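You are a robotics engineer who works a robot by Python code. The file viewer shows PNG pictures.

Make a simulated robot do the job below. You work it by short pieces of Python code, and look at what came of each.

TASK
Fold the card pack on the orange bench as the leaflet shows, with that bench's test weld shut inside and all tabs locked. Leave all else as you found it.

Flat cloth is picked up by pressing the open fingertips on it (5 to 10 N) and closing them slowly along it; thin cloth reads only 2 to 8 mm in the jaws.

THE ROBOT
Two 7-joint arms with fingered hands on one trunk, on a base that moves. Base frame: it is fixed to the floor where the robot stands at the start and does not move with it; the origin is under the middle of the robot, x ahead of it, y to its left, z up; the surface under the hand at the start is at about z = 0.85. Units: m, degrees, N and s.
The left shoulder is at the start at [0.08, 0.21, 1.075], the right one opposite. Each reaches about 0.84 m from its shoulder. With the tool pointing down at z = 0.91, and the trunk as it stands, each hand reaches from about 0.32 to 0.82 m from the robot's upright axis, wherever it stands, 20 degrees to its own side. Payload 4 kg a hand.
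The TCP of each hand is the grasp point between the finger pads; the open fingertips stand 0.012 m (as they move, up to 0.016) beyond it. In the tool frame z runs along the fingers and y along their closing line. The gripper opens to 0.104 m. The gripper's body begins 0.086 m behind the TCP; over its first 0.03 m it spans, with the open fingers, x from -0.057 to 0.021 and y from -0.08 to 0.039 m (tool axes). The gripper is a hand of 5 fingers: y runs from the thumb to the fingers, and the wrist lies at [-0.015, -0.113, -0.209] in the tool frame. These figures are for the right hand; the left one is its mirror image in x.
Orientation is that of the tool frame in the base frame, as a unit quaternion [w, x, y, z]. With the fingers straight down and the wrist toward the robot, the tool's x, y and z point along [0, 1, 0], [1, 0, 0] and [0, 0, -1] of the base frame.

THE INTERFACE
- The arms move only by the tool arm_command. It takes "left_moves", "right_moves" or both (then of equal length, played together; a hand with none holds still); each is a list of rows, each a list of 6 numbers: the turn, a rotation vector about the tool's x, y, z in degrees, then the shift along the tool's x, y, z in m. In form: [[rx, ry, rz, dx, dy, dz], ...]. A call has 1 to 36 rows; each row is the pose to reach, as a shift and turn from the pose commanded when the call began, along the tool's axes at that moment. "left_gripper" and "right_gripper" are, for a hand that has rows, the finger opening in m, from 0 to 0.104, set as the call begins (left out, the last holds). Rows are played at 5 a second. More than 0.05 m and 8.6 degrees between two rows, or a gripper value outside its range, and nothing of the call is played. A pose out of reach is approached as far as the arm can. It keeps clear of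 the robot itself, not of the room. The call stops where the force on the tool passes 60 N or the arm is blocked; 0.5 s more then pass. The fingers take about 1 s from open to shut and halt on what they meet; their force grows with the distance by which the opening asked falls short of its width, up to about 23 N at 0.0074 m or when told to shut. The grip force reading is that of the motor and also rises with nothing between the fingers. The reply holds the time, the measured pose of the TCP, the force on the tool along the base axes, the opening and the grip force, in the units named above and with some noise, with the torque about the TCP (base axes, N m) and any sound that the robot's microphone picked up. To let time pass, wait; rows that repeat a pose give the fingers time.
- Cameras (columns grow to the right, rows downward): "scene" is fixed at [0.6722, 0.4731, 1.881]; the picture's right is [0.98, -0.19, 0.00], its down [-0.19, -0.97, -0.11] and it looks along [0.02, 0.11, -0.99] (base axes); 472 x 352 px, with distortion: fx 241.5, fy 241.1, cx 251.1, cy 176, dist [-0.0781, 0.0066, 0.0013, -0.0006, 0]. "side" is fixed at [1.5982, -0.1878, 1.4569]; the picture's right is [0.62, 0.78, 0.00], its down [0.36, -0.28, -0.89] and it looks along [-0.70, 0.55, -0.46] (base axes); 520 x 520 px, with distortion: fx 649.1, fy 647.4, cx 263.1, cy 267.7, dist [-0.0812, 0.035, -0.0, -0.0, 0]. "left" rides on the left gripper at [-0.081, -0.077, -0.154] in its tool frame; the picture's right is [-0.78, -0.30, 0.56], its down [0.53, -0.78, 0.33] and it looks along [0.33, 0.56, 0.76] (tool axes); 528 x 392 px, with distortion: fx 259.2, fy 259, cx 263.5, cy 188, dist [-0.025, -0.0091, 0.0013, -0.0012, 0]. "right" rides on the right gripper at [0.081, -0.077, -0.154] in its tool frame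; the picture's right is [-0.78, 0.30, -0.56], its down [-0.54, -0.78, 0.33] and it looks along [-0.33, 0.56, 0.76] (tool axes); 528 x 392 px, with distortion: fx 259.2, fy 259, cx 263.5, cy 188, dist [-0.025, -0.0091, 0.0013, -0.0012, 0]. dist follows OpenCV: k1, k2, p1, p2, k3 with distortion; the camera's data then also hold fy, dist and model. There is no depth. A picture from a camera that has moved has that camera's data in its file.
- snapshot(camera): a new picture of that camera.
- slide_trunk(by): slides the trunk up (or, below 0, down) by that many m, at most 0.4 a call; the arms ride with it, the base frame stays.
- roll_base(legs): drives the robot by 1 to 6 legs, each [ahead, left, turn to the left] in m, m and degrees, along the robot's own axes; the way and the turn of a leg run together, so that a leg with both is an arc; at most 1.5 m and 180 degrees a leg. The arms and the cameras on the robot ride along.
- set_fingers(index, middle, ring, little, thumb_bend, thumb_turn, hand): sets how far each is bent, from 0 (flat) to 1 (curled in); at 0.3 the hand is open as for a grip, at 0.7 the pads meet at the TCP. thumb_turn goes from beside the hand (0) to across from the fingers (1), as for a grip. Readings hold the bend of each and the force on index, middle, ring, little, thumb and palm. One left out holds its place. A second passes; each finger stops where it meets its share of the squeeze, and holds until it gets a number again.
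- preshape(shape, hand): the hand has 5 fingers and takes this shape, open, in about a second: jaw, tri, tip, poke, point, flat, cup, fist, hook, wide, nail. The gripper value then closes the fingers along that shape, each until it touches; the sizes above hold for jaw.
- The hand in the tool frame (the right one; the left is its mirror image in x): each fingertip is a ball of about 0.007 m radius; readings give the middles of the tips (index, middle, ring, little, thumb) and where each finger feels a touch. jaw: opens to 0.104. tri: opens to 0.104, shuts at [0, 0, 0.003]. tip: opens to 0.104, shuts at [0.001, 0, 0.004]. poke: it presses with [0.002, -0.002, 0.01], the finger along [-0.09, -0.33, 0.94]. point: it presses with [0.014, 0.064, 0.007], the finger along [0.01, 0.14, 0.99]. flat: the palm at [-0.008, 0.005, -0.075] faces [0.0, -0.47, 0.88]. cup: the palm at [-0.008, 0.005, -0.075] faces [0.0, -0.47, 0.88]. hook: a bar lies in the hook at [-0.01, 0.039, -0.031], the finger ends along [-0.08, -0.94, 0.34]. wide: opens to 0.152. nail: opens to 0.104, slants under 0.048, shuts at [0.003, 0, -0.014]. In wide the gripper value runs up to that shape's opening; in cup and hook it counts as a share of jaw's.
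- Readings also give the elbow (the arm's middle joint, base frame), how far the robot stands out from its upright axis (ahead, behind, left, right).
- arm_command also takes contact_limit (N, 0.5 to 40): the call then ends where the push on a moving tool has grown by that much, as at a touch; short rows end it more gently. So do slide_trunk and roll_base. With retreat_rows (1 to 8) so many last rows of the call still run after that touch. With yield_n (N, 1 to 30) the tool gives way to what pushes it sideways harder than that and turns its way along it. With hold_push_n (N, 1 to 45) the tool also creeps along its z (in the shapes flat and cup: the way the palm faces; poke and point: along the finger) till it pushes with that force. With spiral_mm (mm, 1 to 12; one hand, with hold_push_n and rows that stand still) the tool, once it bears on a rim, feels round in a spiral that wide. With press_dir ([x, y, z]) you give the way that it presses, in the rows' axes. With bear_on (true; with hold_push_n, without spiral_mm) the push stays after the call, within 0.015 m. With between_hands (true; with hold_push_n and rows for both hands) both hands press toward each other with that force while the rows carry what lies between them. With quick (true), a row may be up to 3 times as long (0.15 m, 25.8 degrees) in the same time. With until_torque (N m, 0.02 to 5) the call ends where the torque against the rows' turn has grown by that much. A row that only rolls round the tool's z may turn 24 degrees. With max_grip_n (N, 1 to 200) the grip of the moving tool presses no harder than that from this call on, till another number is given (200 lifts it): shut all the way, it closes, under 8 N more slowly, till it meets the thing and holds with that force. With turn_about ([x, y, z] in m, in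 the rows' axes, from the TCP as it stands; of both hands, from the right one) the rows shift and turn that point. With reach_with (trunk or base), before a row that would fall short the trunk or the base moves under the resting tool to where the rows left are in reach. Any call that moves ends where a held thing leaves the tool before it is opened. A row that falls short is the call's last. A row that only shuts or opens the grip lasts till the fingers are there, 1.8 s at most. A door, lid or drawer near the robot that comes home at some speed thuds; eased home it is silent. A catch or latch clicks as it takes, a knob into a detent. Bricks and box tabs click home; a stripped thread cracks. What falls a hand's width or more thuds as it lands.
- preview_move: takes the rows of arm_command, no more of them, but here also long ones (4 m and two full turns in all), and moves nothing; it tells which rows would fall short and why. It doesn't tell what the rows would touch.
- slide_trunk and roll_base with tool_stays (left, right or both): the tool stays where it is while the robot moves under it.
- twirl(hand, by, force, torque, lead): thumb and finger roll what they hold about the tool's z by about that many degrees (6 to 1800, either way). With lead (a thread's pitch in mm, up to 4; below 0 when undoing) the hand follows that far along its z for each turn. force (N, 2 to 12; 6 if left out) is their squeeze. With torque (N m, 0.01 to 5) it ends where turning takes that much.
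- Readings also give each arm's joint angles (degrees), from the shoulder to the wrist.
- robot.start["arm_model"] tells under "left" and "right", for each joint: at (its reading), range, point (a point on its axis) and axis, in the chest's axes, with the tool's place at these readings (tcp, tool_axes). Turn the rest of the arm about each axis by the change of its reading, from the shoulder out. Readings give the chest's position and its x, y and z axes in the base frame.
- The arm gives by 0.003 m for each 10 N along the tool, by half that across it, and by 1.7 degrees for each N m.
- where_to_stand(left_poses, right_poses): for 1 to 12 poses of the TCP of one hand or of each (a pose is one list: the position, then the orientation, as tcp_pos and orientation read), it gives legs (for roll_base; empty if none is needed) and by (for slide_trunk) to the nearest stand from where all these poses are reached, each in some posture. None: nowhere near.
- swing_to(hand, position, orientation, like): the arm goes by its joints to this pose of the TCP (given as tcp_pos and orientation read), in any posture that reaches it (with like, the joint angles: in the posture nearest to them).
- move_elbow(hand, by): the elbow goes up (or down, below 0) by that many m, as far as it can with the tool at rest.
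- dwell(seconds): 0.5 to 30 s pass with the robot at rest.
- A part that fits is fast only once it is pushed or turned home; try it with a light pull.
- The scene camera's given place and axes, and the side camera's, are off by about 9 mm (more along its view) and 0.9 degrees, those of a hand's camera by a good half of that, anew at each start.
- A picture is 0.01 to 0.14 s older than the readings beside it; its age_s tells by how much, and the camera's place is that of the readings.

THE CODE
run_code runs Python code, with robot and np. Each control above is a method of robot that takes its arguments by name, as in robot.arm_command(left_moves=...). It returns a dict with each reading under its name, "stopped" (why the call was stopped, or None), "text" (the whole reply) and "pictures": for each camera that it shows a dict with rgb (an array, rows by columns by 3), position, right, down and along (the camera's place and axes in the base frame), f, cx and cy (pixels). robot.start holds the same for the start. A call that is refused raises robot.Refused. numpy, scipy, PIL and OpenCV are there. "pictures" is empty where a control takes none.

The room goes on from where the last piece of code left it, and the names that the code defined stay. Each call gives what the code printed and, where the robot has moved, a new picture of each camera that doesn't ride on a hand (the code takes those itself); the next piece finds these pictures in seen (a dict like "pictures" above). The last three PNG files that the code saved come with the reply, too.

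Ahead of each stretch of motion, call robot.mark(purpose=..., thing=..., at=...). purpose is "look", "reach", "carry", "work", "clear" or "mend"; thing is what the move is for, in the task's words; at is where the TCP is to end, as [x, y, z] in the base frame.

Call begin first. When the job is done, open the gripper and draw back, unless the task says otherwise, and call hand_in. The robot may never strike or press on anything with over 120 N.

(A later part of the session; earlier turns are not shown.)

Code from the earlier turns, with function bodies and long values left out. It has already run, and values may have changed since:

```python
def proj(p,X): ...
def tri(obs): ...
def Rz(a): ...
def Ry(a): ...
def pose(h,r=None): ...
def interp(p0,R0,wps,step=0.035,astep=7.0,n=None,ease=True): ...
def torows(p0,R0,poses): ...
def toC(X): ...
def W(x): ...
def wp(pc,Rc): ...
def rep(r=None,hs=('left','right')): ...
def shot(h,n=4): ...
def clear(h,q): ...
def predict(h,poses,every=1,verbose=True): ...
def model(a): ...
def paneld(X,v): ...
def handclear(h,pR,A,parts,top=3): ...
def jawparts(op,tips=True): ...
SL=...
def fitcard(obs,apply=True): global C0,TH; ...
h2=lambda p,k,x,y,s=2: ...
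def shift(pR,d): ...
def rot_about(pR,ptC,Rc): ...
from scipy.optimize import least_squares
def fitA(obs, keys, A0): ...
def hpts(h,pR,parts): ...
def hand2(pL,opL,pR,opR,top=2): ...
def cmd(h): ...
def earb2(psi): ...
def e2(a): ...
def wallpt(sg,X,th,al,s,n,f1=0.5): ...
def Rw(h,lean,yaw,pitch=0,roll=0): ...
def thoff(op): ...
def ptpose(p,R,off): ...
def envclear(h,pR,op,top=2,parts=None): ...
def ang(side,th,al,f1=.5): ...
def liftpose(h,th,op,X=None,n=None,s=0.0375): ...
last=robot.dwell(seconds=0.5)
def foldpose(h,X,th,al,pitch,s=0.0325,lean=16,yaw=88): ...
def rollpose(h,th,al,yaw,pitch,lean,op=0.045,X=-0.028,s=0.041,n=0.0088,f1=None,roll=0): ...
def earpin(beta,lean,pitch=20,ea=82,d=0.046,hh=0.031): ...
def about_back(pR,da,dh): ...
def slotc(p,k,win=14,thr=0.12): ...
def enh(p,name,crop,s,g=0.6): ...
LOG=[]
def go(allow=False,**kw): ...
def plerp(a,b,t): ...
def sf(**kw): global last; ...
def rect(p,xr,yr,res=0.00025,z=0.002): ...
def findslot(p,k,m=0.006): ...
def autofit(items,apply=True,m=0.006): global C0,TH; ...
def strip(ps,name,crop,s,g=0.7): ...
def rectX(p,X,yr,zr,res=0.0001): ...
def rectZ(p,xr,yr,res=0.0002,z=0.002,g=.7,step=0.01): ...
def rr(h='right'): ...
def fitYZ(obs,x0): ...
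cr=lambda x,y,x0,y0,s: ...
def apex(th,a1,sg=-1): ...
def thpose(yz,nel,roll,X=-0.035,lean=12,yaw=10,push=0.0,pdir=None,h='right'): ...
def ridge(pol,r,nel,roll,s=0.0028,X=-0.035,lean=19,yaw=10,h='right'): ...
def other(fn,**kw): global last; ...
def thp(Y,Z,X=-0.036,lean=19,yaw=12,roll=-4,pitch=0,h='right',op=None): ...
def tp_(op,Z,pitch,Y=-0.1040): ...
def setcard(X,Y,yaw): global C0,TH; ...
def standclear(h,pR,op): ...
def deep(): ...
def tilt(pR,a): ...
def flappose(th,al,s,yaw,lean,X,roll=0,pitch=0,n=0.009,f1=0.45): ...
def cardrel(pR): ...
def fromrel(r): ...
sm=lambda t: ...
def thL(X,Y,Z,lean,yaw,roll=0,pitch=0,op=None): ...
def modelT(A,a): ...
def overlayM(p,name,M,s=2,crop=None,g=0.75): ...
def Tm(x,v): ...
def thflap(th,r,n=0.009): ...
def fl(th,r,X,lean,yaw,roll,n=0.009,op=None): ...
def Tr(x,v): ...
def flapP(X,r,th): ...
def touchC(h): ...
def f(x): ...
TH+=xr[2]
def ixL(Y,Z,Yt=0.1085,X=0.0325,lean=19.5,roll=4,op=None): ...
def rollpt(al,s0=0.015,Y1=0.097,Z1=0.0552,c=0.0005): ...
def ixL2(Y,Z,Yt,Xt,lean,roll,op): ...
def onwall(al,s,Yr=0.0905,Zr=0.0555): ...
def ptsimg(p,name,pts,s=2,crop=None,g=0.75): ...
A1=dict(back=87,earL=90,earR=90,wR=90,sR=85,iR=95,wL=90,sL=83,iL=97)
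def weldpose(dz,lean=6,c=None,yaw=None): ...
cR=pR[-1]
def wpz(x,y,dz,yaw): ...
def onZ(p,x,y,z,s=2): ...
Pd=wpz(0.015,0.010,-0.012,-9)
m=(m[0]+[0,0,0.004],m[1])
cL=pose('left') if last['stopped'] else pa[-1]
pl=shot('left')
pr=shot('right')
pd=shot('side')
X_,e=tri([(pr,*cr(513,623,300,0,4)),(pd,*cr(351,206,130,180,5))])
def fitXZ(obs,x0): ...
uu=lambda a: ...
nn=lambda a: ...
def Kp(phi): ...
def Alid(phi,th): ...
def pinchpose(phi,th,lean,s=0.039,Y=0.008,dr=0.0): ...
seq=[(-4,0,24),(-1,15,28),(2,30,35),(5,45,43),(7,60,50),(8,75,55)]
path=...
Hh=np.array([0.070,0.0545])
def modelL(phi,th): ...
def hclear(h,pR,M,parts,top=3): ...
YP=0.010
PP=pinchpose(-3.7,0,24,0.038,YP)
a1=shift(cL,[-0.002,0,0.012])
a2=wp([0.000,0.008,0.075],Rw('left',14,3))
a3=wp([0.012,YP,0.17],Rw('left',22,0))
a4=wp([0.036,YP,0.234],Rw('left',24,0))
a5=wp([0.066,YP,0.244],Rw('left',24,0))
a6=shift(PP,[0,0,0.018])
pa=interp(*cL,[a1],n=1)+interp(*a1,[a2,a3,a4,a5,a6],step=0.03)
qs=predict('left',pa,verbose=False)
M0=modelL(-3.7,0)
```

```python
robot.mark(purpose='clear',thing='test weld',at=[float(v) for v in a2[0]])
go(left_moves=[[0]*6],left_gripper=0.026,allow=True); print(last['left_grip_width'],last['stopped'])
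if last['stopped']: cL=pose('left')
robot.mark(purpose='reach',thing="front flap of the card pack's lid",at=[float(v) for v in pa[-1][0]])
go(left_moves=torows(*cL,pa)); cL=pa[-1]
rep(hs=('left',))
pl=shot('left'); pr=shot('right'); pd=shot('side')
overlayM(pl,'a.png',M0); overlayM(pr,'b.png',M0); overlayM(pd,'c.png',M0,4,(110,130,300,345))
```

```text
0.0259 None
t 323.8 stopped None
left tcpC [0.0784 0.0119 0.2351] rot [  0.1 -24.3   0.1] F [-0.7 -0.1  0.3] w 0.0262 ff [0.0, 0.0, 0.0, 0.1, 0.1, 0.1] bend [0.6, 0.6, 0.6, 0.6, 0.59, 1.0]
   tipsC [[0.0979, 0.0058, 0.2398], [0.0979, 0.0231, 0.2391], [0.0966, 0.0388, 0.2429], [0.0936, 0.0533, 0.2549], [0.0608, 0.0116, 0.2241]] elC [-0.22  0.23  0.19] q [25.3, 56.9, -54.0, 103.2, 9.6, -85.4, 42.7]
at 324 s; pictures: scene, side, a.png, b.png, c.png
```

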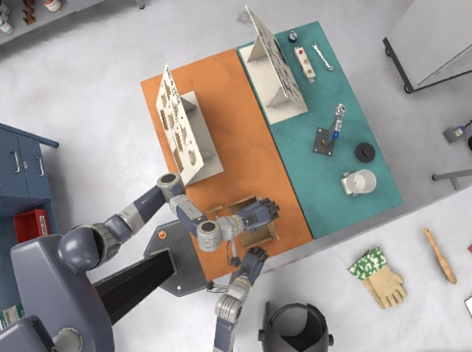

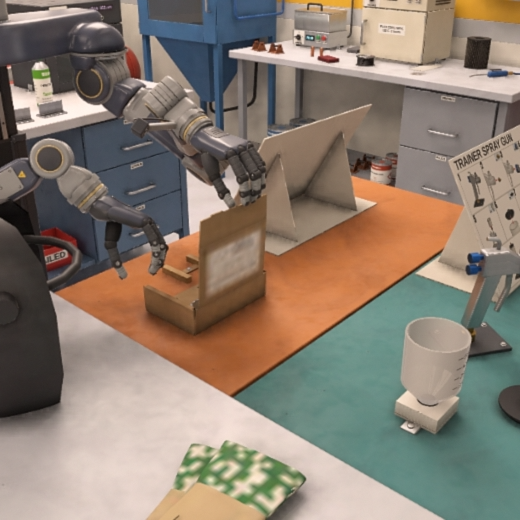

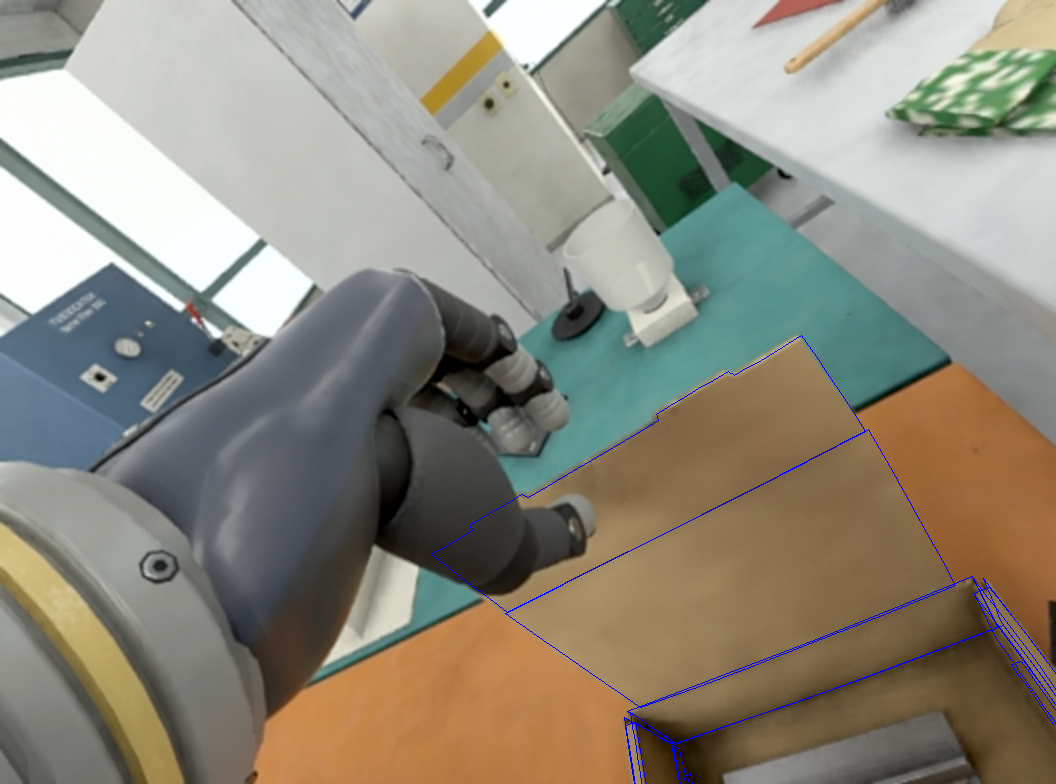

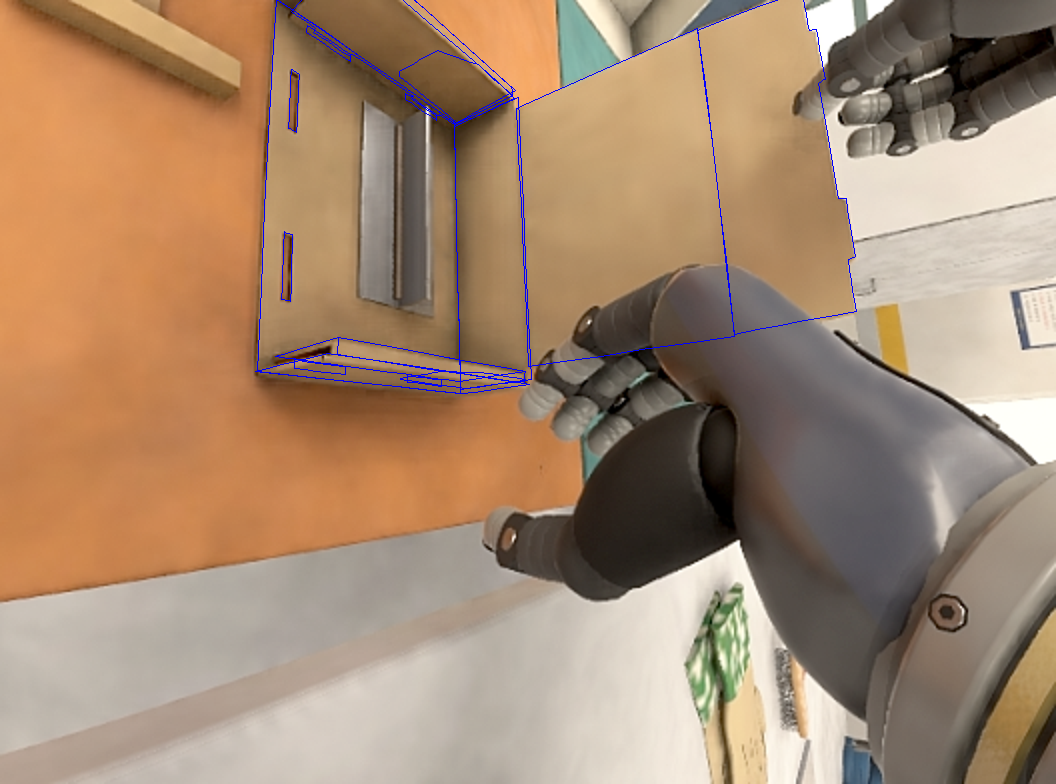

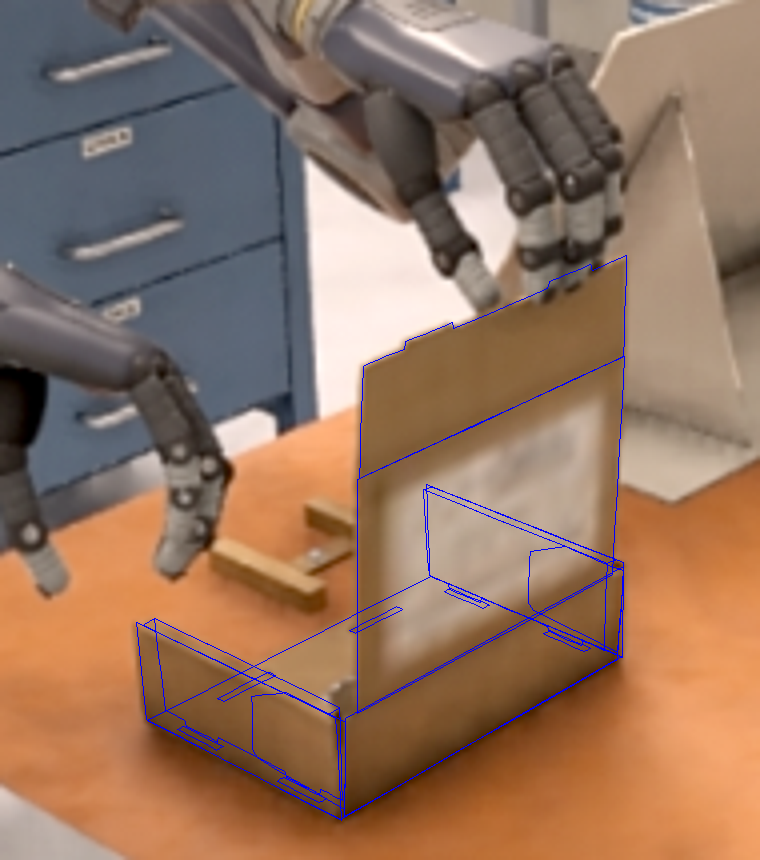

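```python
def pinchpose(phi,th,lean,s=0.038,Y=0.010,dr=0.0,yaw=0):
    E=Kp(phi)+s*uu(phi+th); E=E-dr*uu(phi)
    return ptpose([E[0],Y,E[1]],Rw('left',lean,yaw),np.array([0,0,0.0035]))
PP=pinchpose(-3.7,0,24,0.036,yaw=4)
pa=interp(*cL,[PP],n=3,ease=False)
robot.mark(purpose='reach',thing="front flap of the card pack's lid",at=[float(v) for v in PP[0]])
go(left_moves=torows(*cL,pa),left_gripper=0.018); cL=pa[-1]
rr('left')
go(left_moves=[[0]*6],left_gripper=0.0,max_grip_n=10,allow=True)
rr('left'); print(touchC('left'), last['stopped'], last['left_elbow'], toC(last['left_elbow']))
pl=shot('left'); pr=shot('right')
overlayM(pl,'a.png',M0); overlayM(pr,'b.png',M0)
```

```text
t 324.8 left tcp [0.0791 0.01   0.2142] F [-0.1  0.1 -1.1] ff [0.0, 0.1, 0.1, 0.0, 0.0, 0.0] bend [0.64, 0.63, 0.63, 0.63, 0.64, 1.0] w 0.017
  tips [[0.0941, 0.0028, 0.2168], [0.0957, 0.0199, 0.2179], [0.0956, 0.0359, 0.2216], [0.0939, 0.0509, 0.2339], [0.0672, 0.0107, 0.2046]]
  touch None
t 325.9 left tcp [0.079  0.01   0.2144] F [-0.4  0.6 -0.1] ff [3.3, 0.4, 1.2, 1.0, 5.6, 0.0] bend [0.7, 0.7, 0.7, 0.7, 0.69, 1.0] w 0.0003
  tips [[0.0858, 0.0044, 0.2132], [0.0861, 0.0213, 0.2148], [0.0855, 0.0379, 0.2161], [0.0848, 0.0529, 0.23], [0.0713, 0.0102, 0.2077]]
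  touch [[-0.0071, 0.0018, -0.0001], [0.0106, 0.0004, 0.0009], [0.027, 0.0002, -0.0011], [0.0424, 0.0034, -0.0125], [-0.0002, -0.0051, 0.0065]]
[[0.0802, 0.0028, 0.215], [0.0804, 0.0205, 0.2141], [0.0803, 0.0369, 0.2163], [0.0795, 0.052, 0.2285], [0.0771, 0.0102, 0.2064]] None [0.3712, 0.6014, 0.9797] [-0.2408  0.2371  0.1794]
at 326 s; pictures: scene, side, a.png, b.png
```

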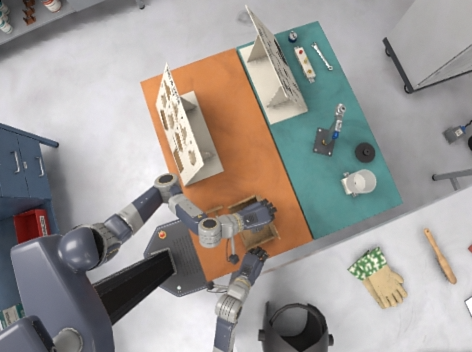

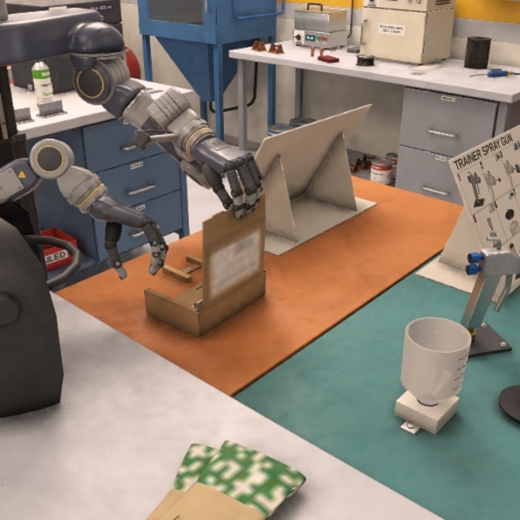

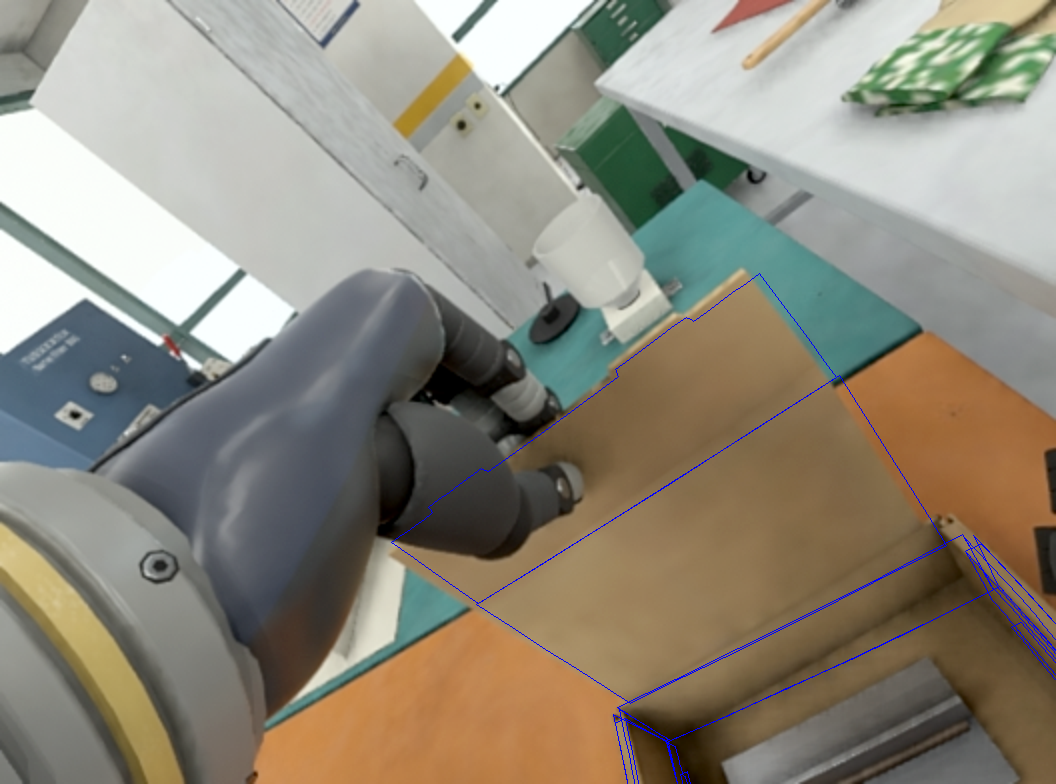

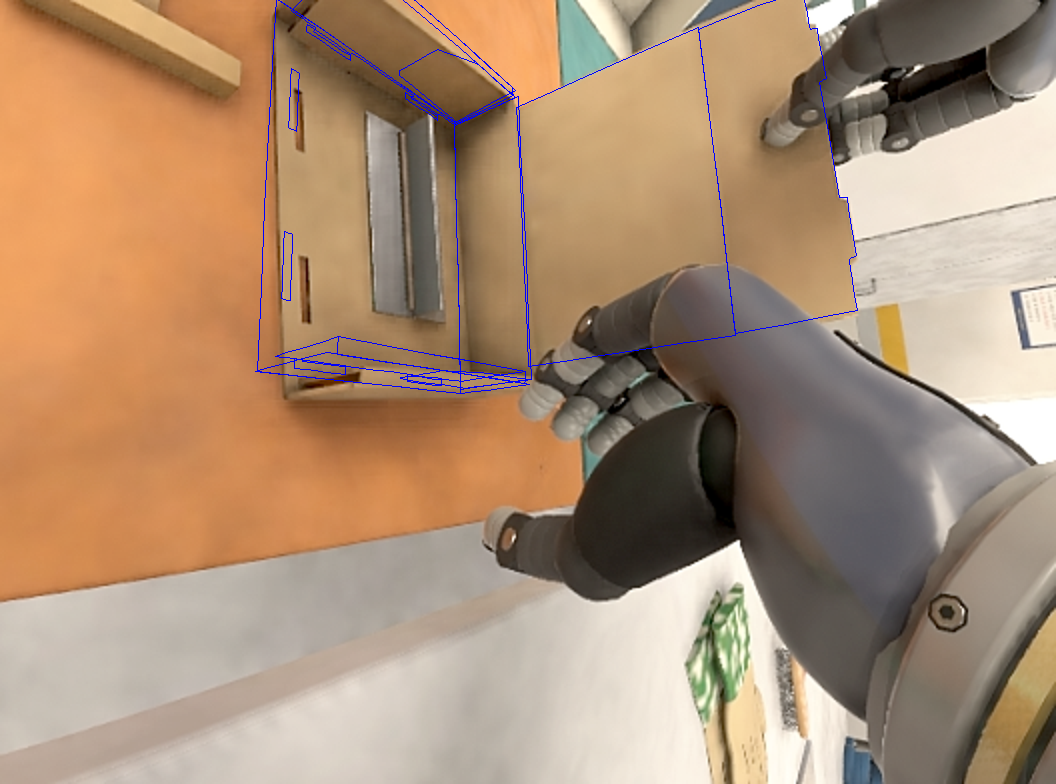

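```python
fitcard([h2(pr,'FL',300,120),h2(pr,'FR',305,290)])
autofit([(pr,['FL','FR'])],True,0.004)
print(toC(cL[0]),touchC('left'))
Rrel=Rz(-TH)@cL[1]
E0=toC(cL[0]+cL[1]@np.array([0,0,0.0035])); print(E0, Kp(-3.7)+0.036*uu(-3.7))
def pp2(phi,th,lean,s=0.037,dr=0.0):
    E=Kp(phi)+s*uu(phi+th)-dr*uu(phi)
    return ptpose([E[0],E0[1],E[1]],Ry(-(lean-24))@Rrel,np.array([0,0,0.0035]))
seq=[(-1.5,7,25.5,0.003),(0.5,16,29,0.0055),(2,28,34,0.006),(3.5,40,40,0.0055),(5,52,45,0.005),(6,63,50,0.0045),(7,73,53,0.004)]
pa=[pp2(a,b,c,dr=d) for a,b,c,d in seq]
qs=predict('left',pa,verbose=False)
for p,q in zip(pa,qs): print(toC(p[0]).round(4),q.round(0),clear('left',q)[0],hand2(p,0.002,cR,0.036,1))
pa=pa[:4]
robot.mark(purpose='work',thing="front flap of the card pack's lid",at=[float(v) for v in pa[-1][0]])
go(left_moves=torows(*cL,pa),allow=True); cL=pose('left') if last['stopped'] else pa[-1]
rr('left'); print(touchC('left'), last['stopped'])
pl=shot('left'); pr=shot('right')
M=modelL(3.5,40)
overlayM(pl,'a.png',M); overlayM(pr,'b.png',M)
```

```text
card moved [ 0.0068 -0.0061  3.8039] res [-0.1  0.2  0.  -0.2]
C0 [0.6614 0.411  0.8003] TH 15.038335513316001
FL [-0.4 -0.4] score 0.23
FR [-0.4  0.1] score 0.24
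moved [-0.0004 -0.0001 -0.    ] res mm [ 0.   0.2  0.  -0.3]
C0 [0.661  0.4108 0.8003] TH 15.038335513316001
[0.0731 0.0114 0.2119] [[0.0742, 0.0041, 0.215], [0.0756, 0.0218, 0.2141], [0.0766, 0.0382, 0.2163], [0.0767, 0.0533, 0.2285], [0.0716, 0.0117, 0.2064]]
[0.0745 0.0113 0.2087] [0.08   0.2087]
[0.068  0.0114 0.2099] [ 29.  52. -57. 105.   8. -79.  39.] (np.float64(0.055), 'elbow', 'stand') [(0.066, 'cam', 'wrist')]
[0.0568 0.0114 0.206 ] [ 31.  48. -60. 109.   3. -77.  40.] (np.float64(0.062), 'elbow', 'stand') [(0.057, 'cam', 'wrist')]
[0.0456 0.0114 0.2019] [ 35.  42. -65. 112.  -5. -73.  41.] (np.float64(0.073), 'elbow', 'stand') [(0.048, 'cam', 'palm')]
[0.0354 0.0114 0.1968] [ 39.  35. -70. 115. -16. -66.  43.] (np.float64(0.092), 'elbow', 'stand') [(0.041, 'cam', 'palm')]
[0.0266 0.0114 0.1902] [ 45.  28. -77. 116. -26. -59.  44.] (np.float64(0.114), 'elbow', 'stand') [(0.038, 'cam', 'cam')]
[0.0209 0.0114 0.1834] [ 53.  21. -84. 116. -37. -50.  47.] (np.float64(0.14), 'elbow', 'stand') [(0.033, 'cam', 'cam')]
[0.0168 0.0114 0.1767] [ 61.  17. -92. 115. -44. -44.  50.] (np.float64(0.16), 'elbow', 'stand') [(0.034, 'cam', 'cam')]
t 327.3 left tcp [0.0326 0.0118 0.2052] F [-1.4 -1.5 13.3] ff [7.1, 3.5, 2.9, 1.0, 12.1, 0.1] bend [0.69, 0.7, 0.7, 0.7, 0.71, 1.0] w 0.0001
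  tips [[0.0406, 0.0047, 0.207], [0.0409, 0.0214, 0.2065], [0.0402, 0.0392, 0.2093], [0.0352, 0.0534, 0.2214], [0.0292, 0.0117, 0.1993]]
  touch [[-0.0072, 0.0037, 0.0037], [0.0107, 0.0011, 0.002], [0.0278, -0.0002, -0.001], [0.0423, 0.0025, -0.0137], [0.0001, -0.0004, 0.0037]]
[[0.037, 0.0041, 0.2043], [0.036, 0.0222, 0.2052], [0.0351, 0.0394, 0.2078], [0.0305, 0.0537, 0.2201], [0.0348, 0.0119, 0.2022]] None
at 327 s; pictures: scene, side, a.png, b.png
```

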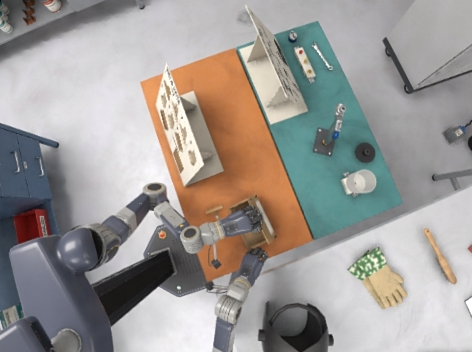

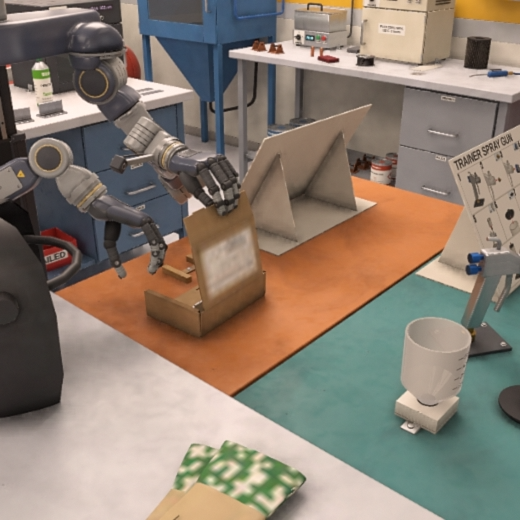

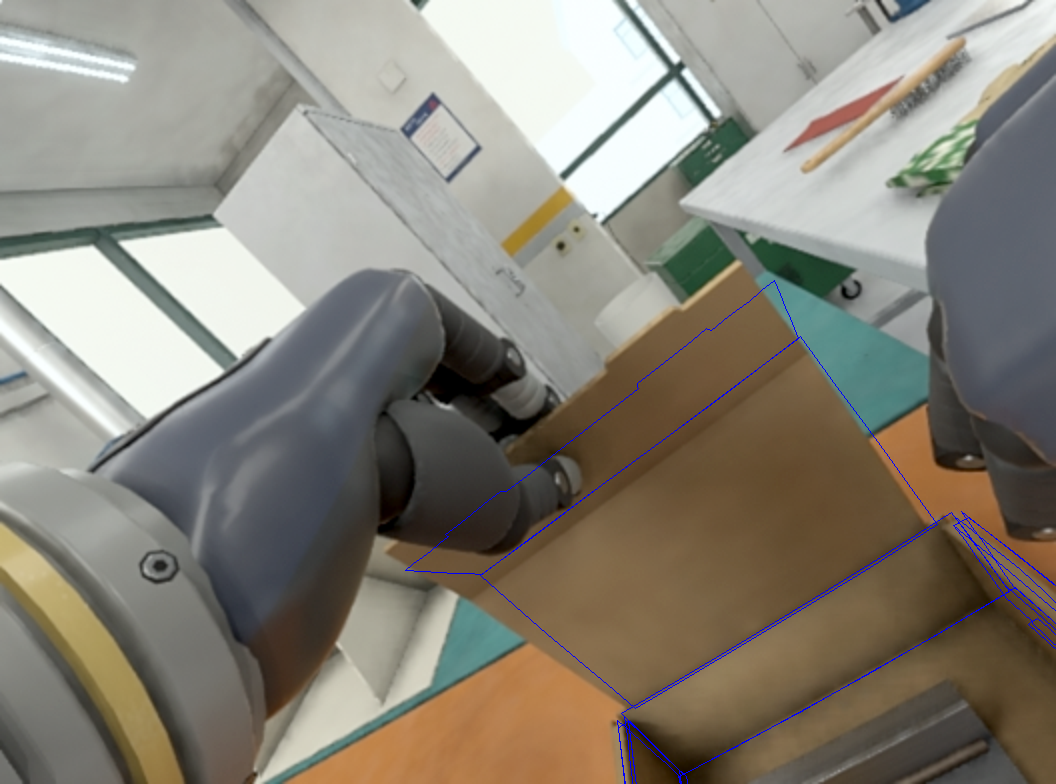

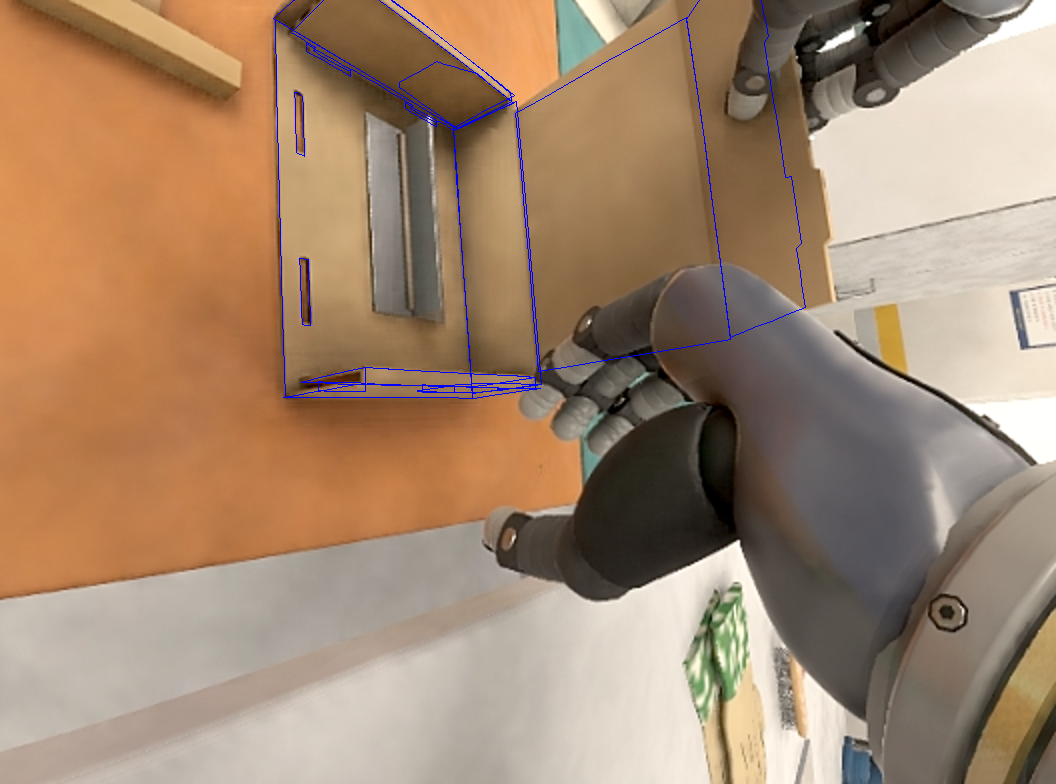

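```python
def flappt(x,s,Y): q=Kp(x[0])+s*uu(x[0]+x[1]); return W([q[0],Y,q[1]])
def fitlid(obs,x0):
    f=lambda x:np.concatenate([proj(p,flappt(x,s,Y))[0]-[u/2-.5,v/2-.5] for p,s,Y,u,v in obs])
    s=least_squares(f,x0); print('phi,theta',s.x.round(1),s.fun.round(1)); return s.x
x=fitlid([(pr,0.052,-0.084,833,300),(pl,0.052,-0.084,738,263),(pl,0.052,0.084,385,550),(pr,0.052,-0.03,816,168)],[5,20])
M=modelL(*x); overlayM(pl,'a.png',M); overlayM(pr,'b.png',M)
print(Kp(x[0])+0.036*uu(x[0]+x[1]), toC(pose('left')[0]+pose('left')[1]@[0,0,0.0035]))
```

```text
phi,theta [13.1 -0. ] [ 1.   2.1  6.4 -4.   2.7 -1.6 -0.8  2.6]
[0.0349 0.205 ] [0.0349 0.0117 0.2026]
at 327 s; pictures: a.png, b.png
```

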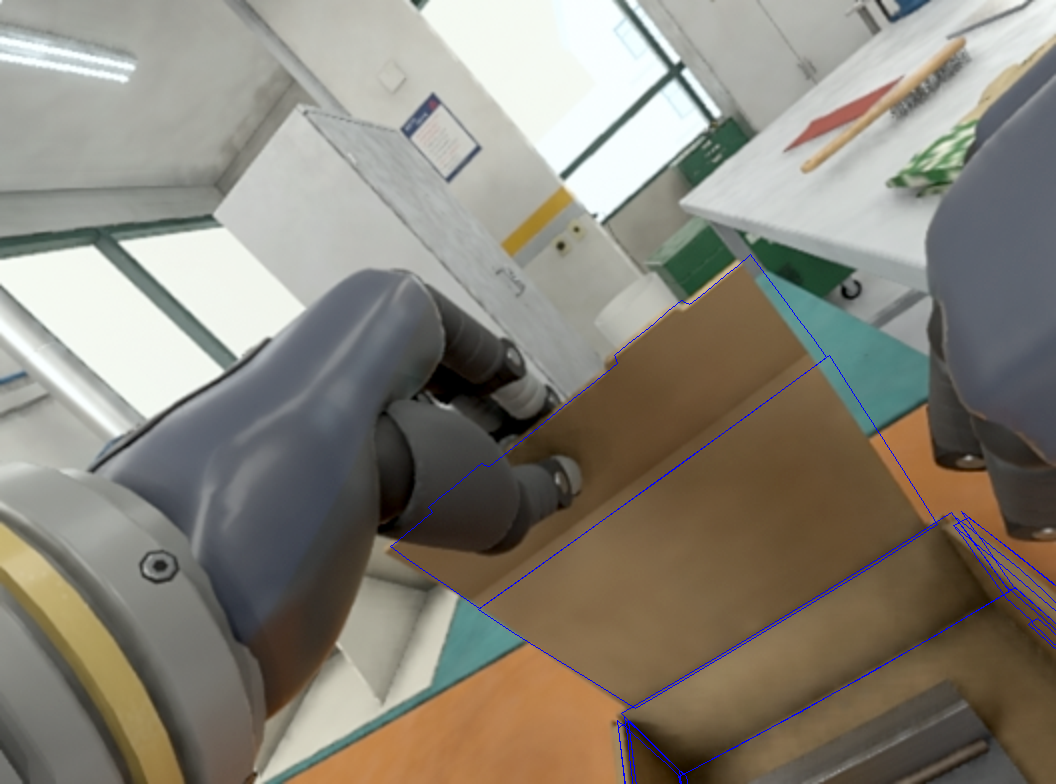

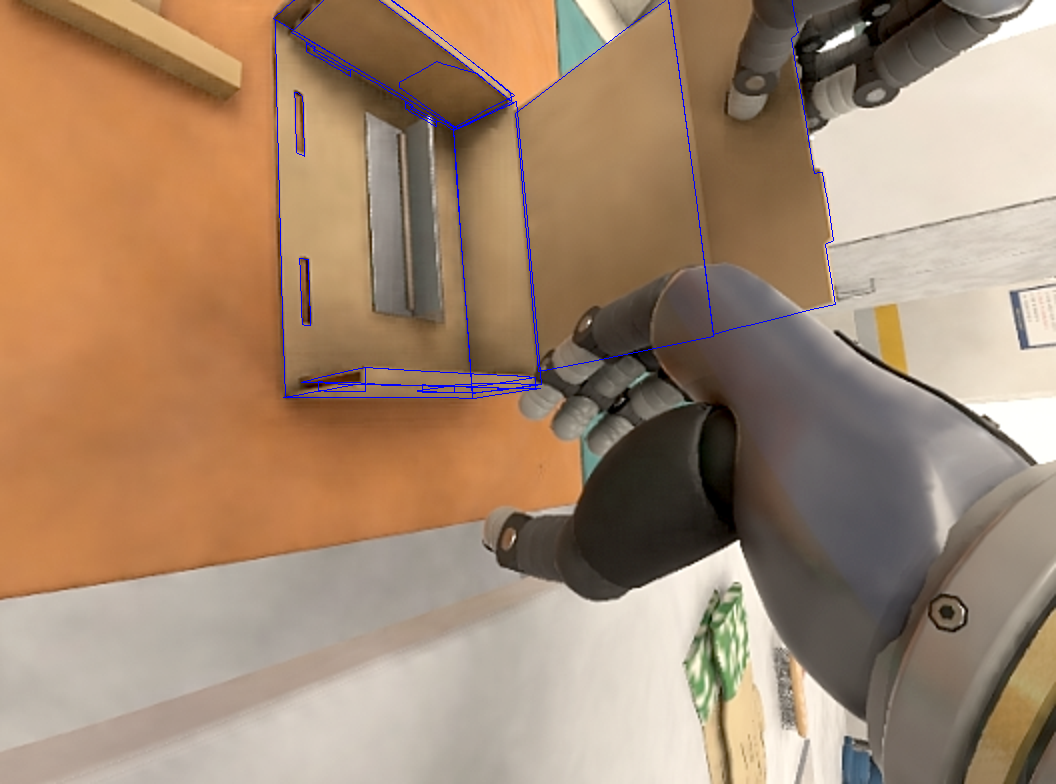

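```python
seq=[(4.3,46,43,0.005),(5,52,46,0.0045),(5.5,58,48,0.004),(6,65,51,0.004),(7,73,53,0.0035)]
pa=[pp2(a,b,c,s=0.036,dr=d) for a,b,c,d in seq]
robot.mark(purpose='work',thing="front flap of the card pack's lid",at=[float(v) for v in pa[-1][0]])
go(left_moves=torows(*cL,pa),allow=True); cL=pose('left') if last['stopped'] else pa[-1]
rr('left'); print(touchC('left'), last['stopped'])
pl=shot('left'); pr=shot('right')
M=modelL(7,73)
overlayM(pl,'a.png',M); overlayM(pr,'b.png',M)
```

```text
t 328.8 left tcp [0.013  0.0114 0.1865] F [-3.6  2.   9.9] ff [6.7, 3.2, 3.6, 1.0, 10.6, 0.0] bend [0.66, 0.68, 0.69, 0.7, 0.72, 1.0] w 0.0011
  tips [[0.0217, 0.004, 0.1923], [0.0238, 0.0213, 0.1922], [0.0209, 0.0384, 0.1928], [0.0119, 0.0527, 0.204], [0.0125, 0.0118, 0.1833]]
  touch [[-0.0058, 0.0057, 0.0048], [0.0096, 0.0042, 0.0037], [0.0281, 0.0016, 0.001], [0.0427, 0.0029, -0.0134], [0.0009, 0.0018, 0.0026]]
[[0.0196, 0.0048, 0.1877], [0.0193, 0.0203, 0.1886], [0.0173, 0.039, 0.1899], [0.0078, 0.0536, 0.2008], [0.0162, 0.012, 0.1865]] None
at 329 s; pictures: scene, side, a.png, b.png
```

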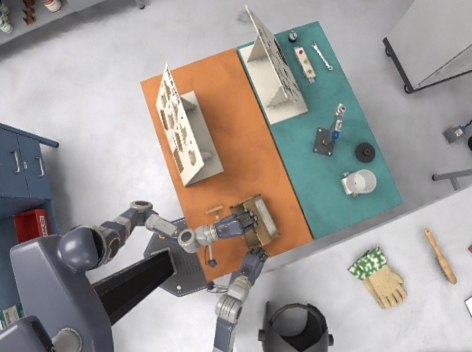

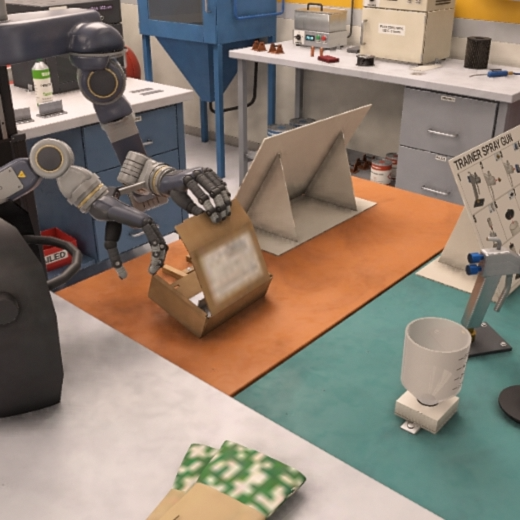

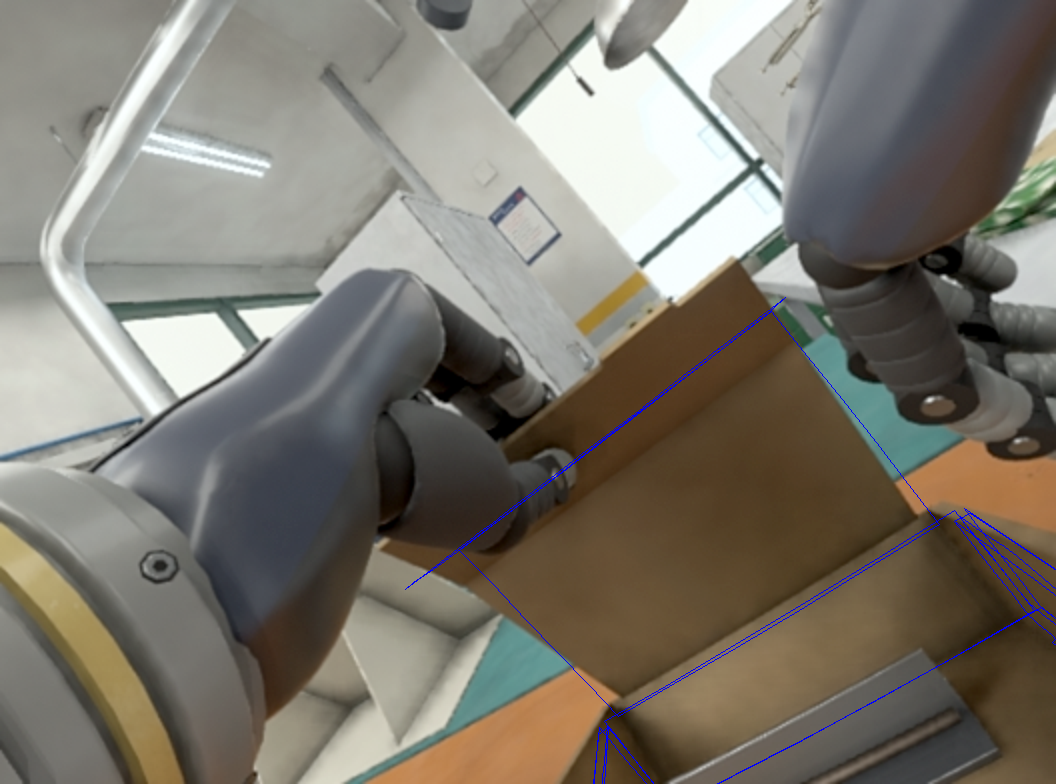

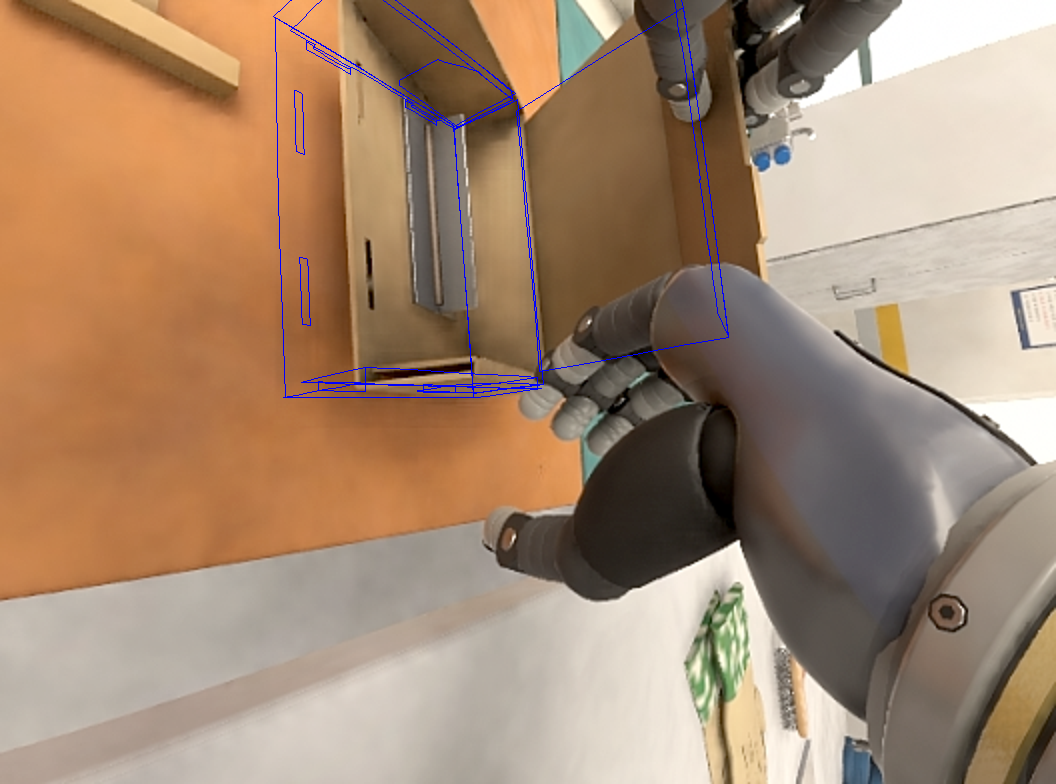

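```python
Bk=np.array([0.0685,0,0])
def TB(x,v): return np.array([x[0],x[1],0])+Rz(x[2])@(Ry(x[3])@(np.array(v)-Bk)+Bk)
def fp3(x,s,Y): q=Kp(x[4])+s*uu(x[4]+x[5]); return [q[0],Y,q[1]]
def f(x):
    o=[(pr,SL['FR'],370,274),(pr,SL['FL'],361,95),(pr,[-.0665,-.099,0.001],356,390),(pr,[-.0635,-.092,0.056],473,359),(pl,[.070,-.087,.0545],927,513),(pl,[.070,.087,.0545],623,696),
       (pl,fp3(x,0.052,-0.084),737,258),(pl,fp3(x,0.052,0.084),380,546),(pl,fp3(x,0,-0.087),793,340),(pl,fp3(x,0,0.087),462,586),(pr,fp3(x,0.055,-0.059),768,237),(pr,fp3(x,0.052,-0.03),750,165)]
    return np.concatenate([proj(p,W(TB(x,v)))[0]-[u/2-.5,w/2-.5] for p,v,u,w in o])
s=least_squares(f,[0,0,0,18,35,25],x_scale=[.001,.001,.5,.5,1,1]); print(s.x.round(3),s.fun.round(1)); xb=s.x
M={k:np.array([TB(xb,q) for q in v]) for k,v in modelL(xb[4],xb[5]).items()}
overlayM(pl,'a.png',M); overlayM(pr,'b.png',M)
def wrench(l,pts):
    F=-np.array(l['left_ft_force'])@Rz(TH); T=-np.array(l['left_torque'])@Rz(TH); p=toC(l['left_tcp_pos'])
    print('F on card',F.round(1),'T',T.round(3),{k:round(float(-(T+np.cross(p-np.array(v),F))[1]),3) for k,v in pts.items()})
wrench(last,{'K':TB(xb,fp3(xb,0,0)),'H':TB(xb,[.070,0,.0545]),'B':TB(xb,Bk)})
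k=Kp(8); wrench(LOG[-2],{'K':[k[0],0,k[1]],'H':[.07,0,.0545],'B':Bk})
for l in LOG[-6:]: print(l['time'],np.array(l['left_ft_force'])@Rz(TH),np.array(l['left_torque'])@Rz(TH))
print('K',TB(xb,fp3(xb,0,0)),'H',TB(xb,[.070,0,.0545]))
```

```text
[ 0.002  0.001 -0.03  18.272 40.725 18.97 ] [-1.1 -0.3 -0.8 -0.1  0.  -1.1  1.2 -1.  -3.5  0.6 -0.2 -0.2  1.2 -1.9
 -0.9  0.8  1.8 -1.6  1.6 -1.5 -0.3 -1.2  0.8  0.1]
F on card [ 3.6 -2.  -9.9] T [-0.079  0.052  0.07 ] {'K': 0.155, 'H': 0.208, 'B': -0.16}
F on card [  1.4   1.5 -13.3] T [-0.108 -0.054  0.09 ] {'K': 0.284, 'H': 0.335, 'B': 0.237}
321.1 [-0.862   0.6458 -0.3   ] [-0.0148 -0.0167  0.    ]
323.8 [-0.7279 -0.0115  0.3   ] [-0.029   0.0078  0.01  ]
324.8 [-0.0706  0.1225 -1.1   ] [-0.0509  0.0033 -0.01  ]
325.9 [-0.3531  0.6126 -0.1   ] [ 0.0646  0.0862 -0.03  ]
327.3 [-1.4328 -1.4789 13.3   ] [ 0.1077  0.0539 -0.09  ]
328.8 [-3.6035  2.0036  9.9   ] [ 0.0791 -0.0523 -0.07  ]
K [0.0433 0.001  0.1608] H [0.0885 0.001  0.0513]
at 329 s; pictures: a.png, b.png
```

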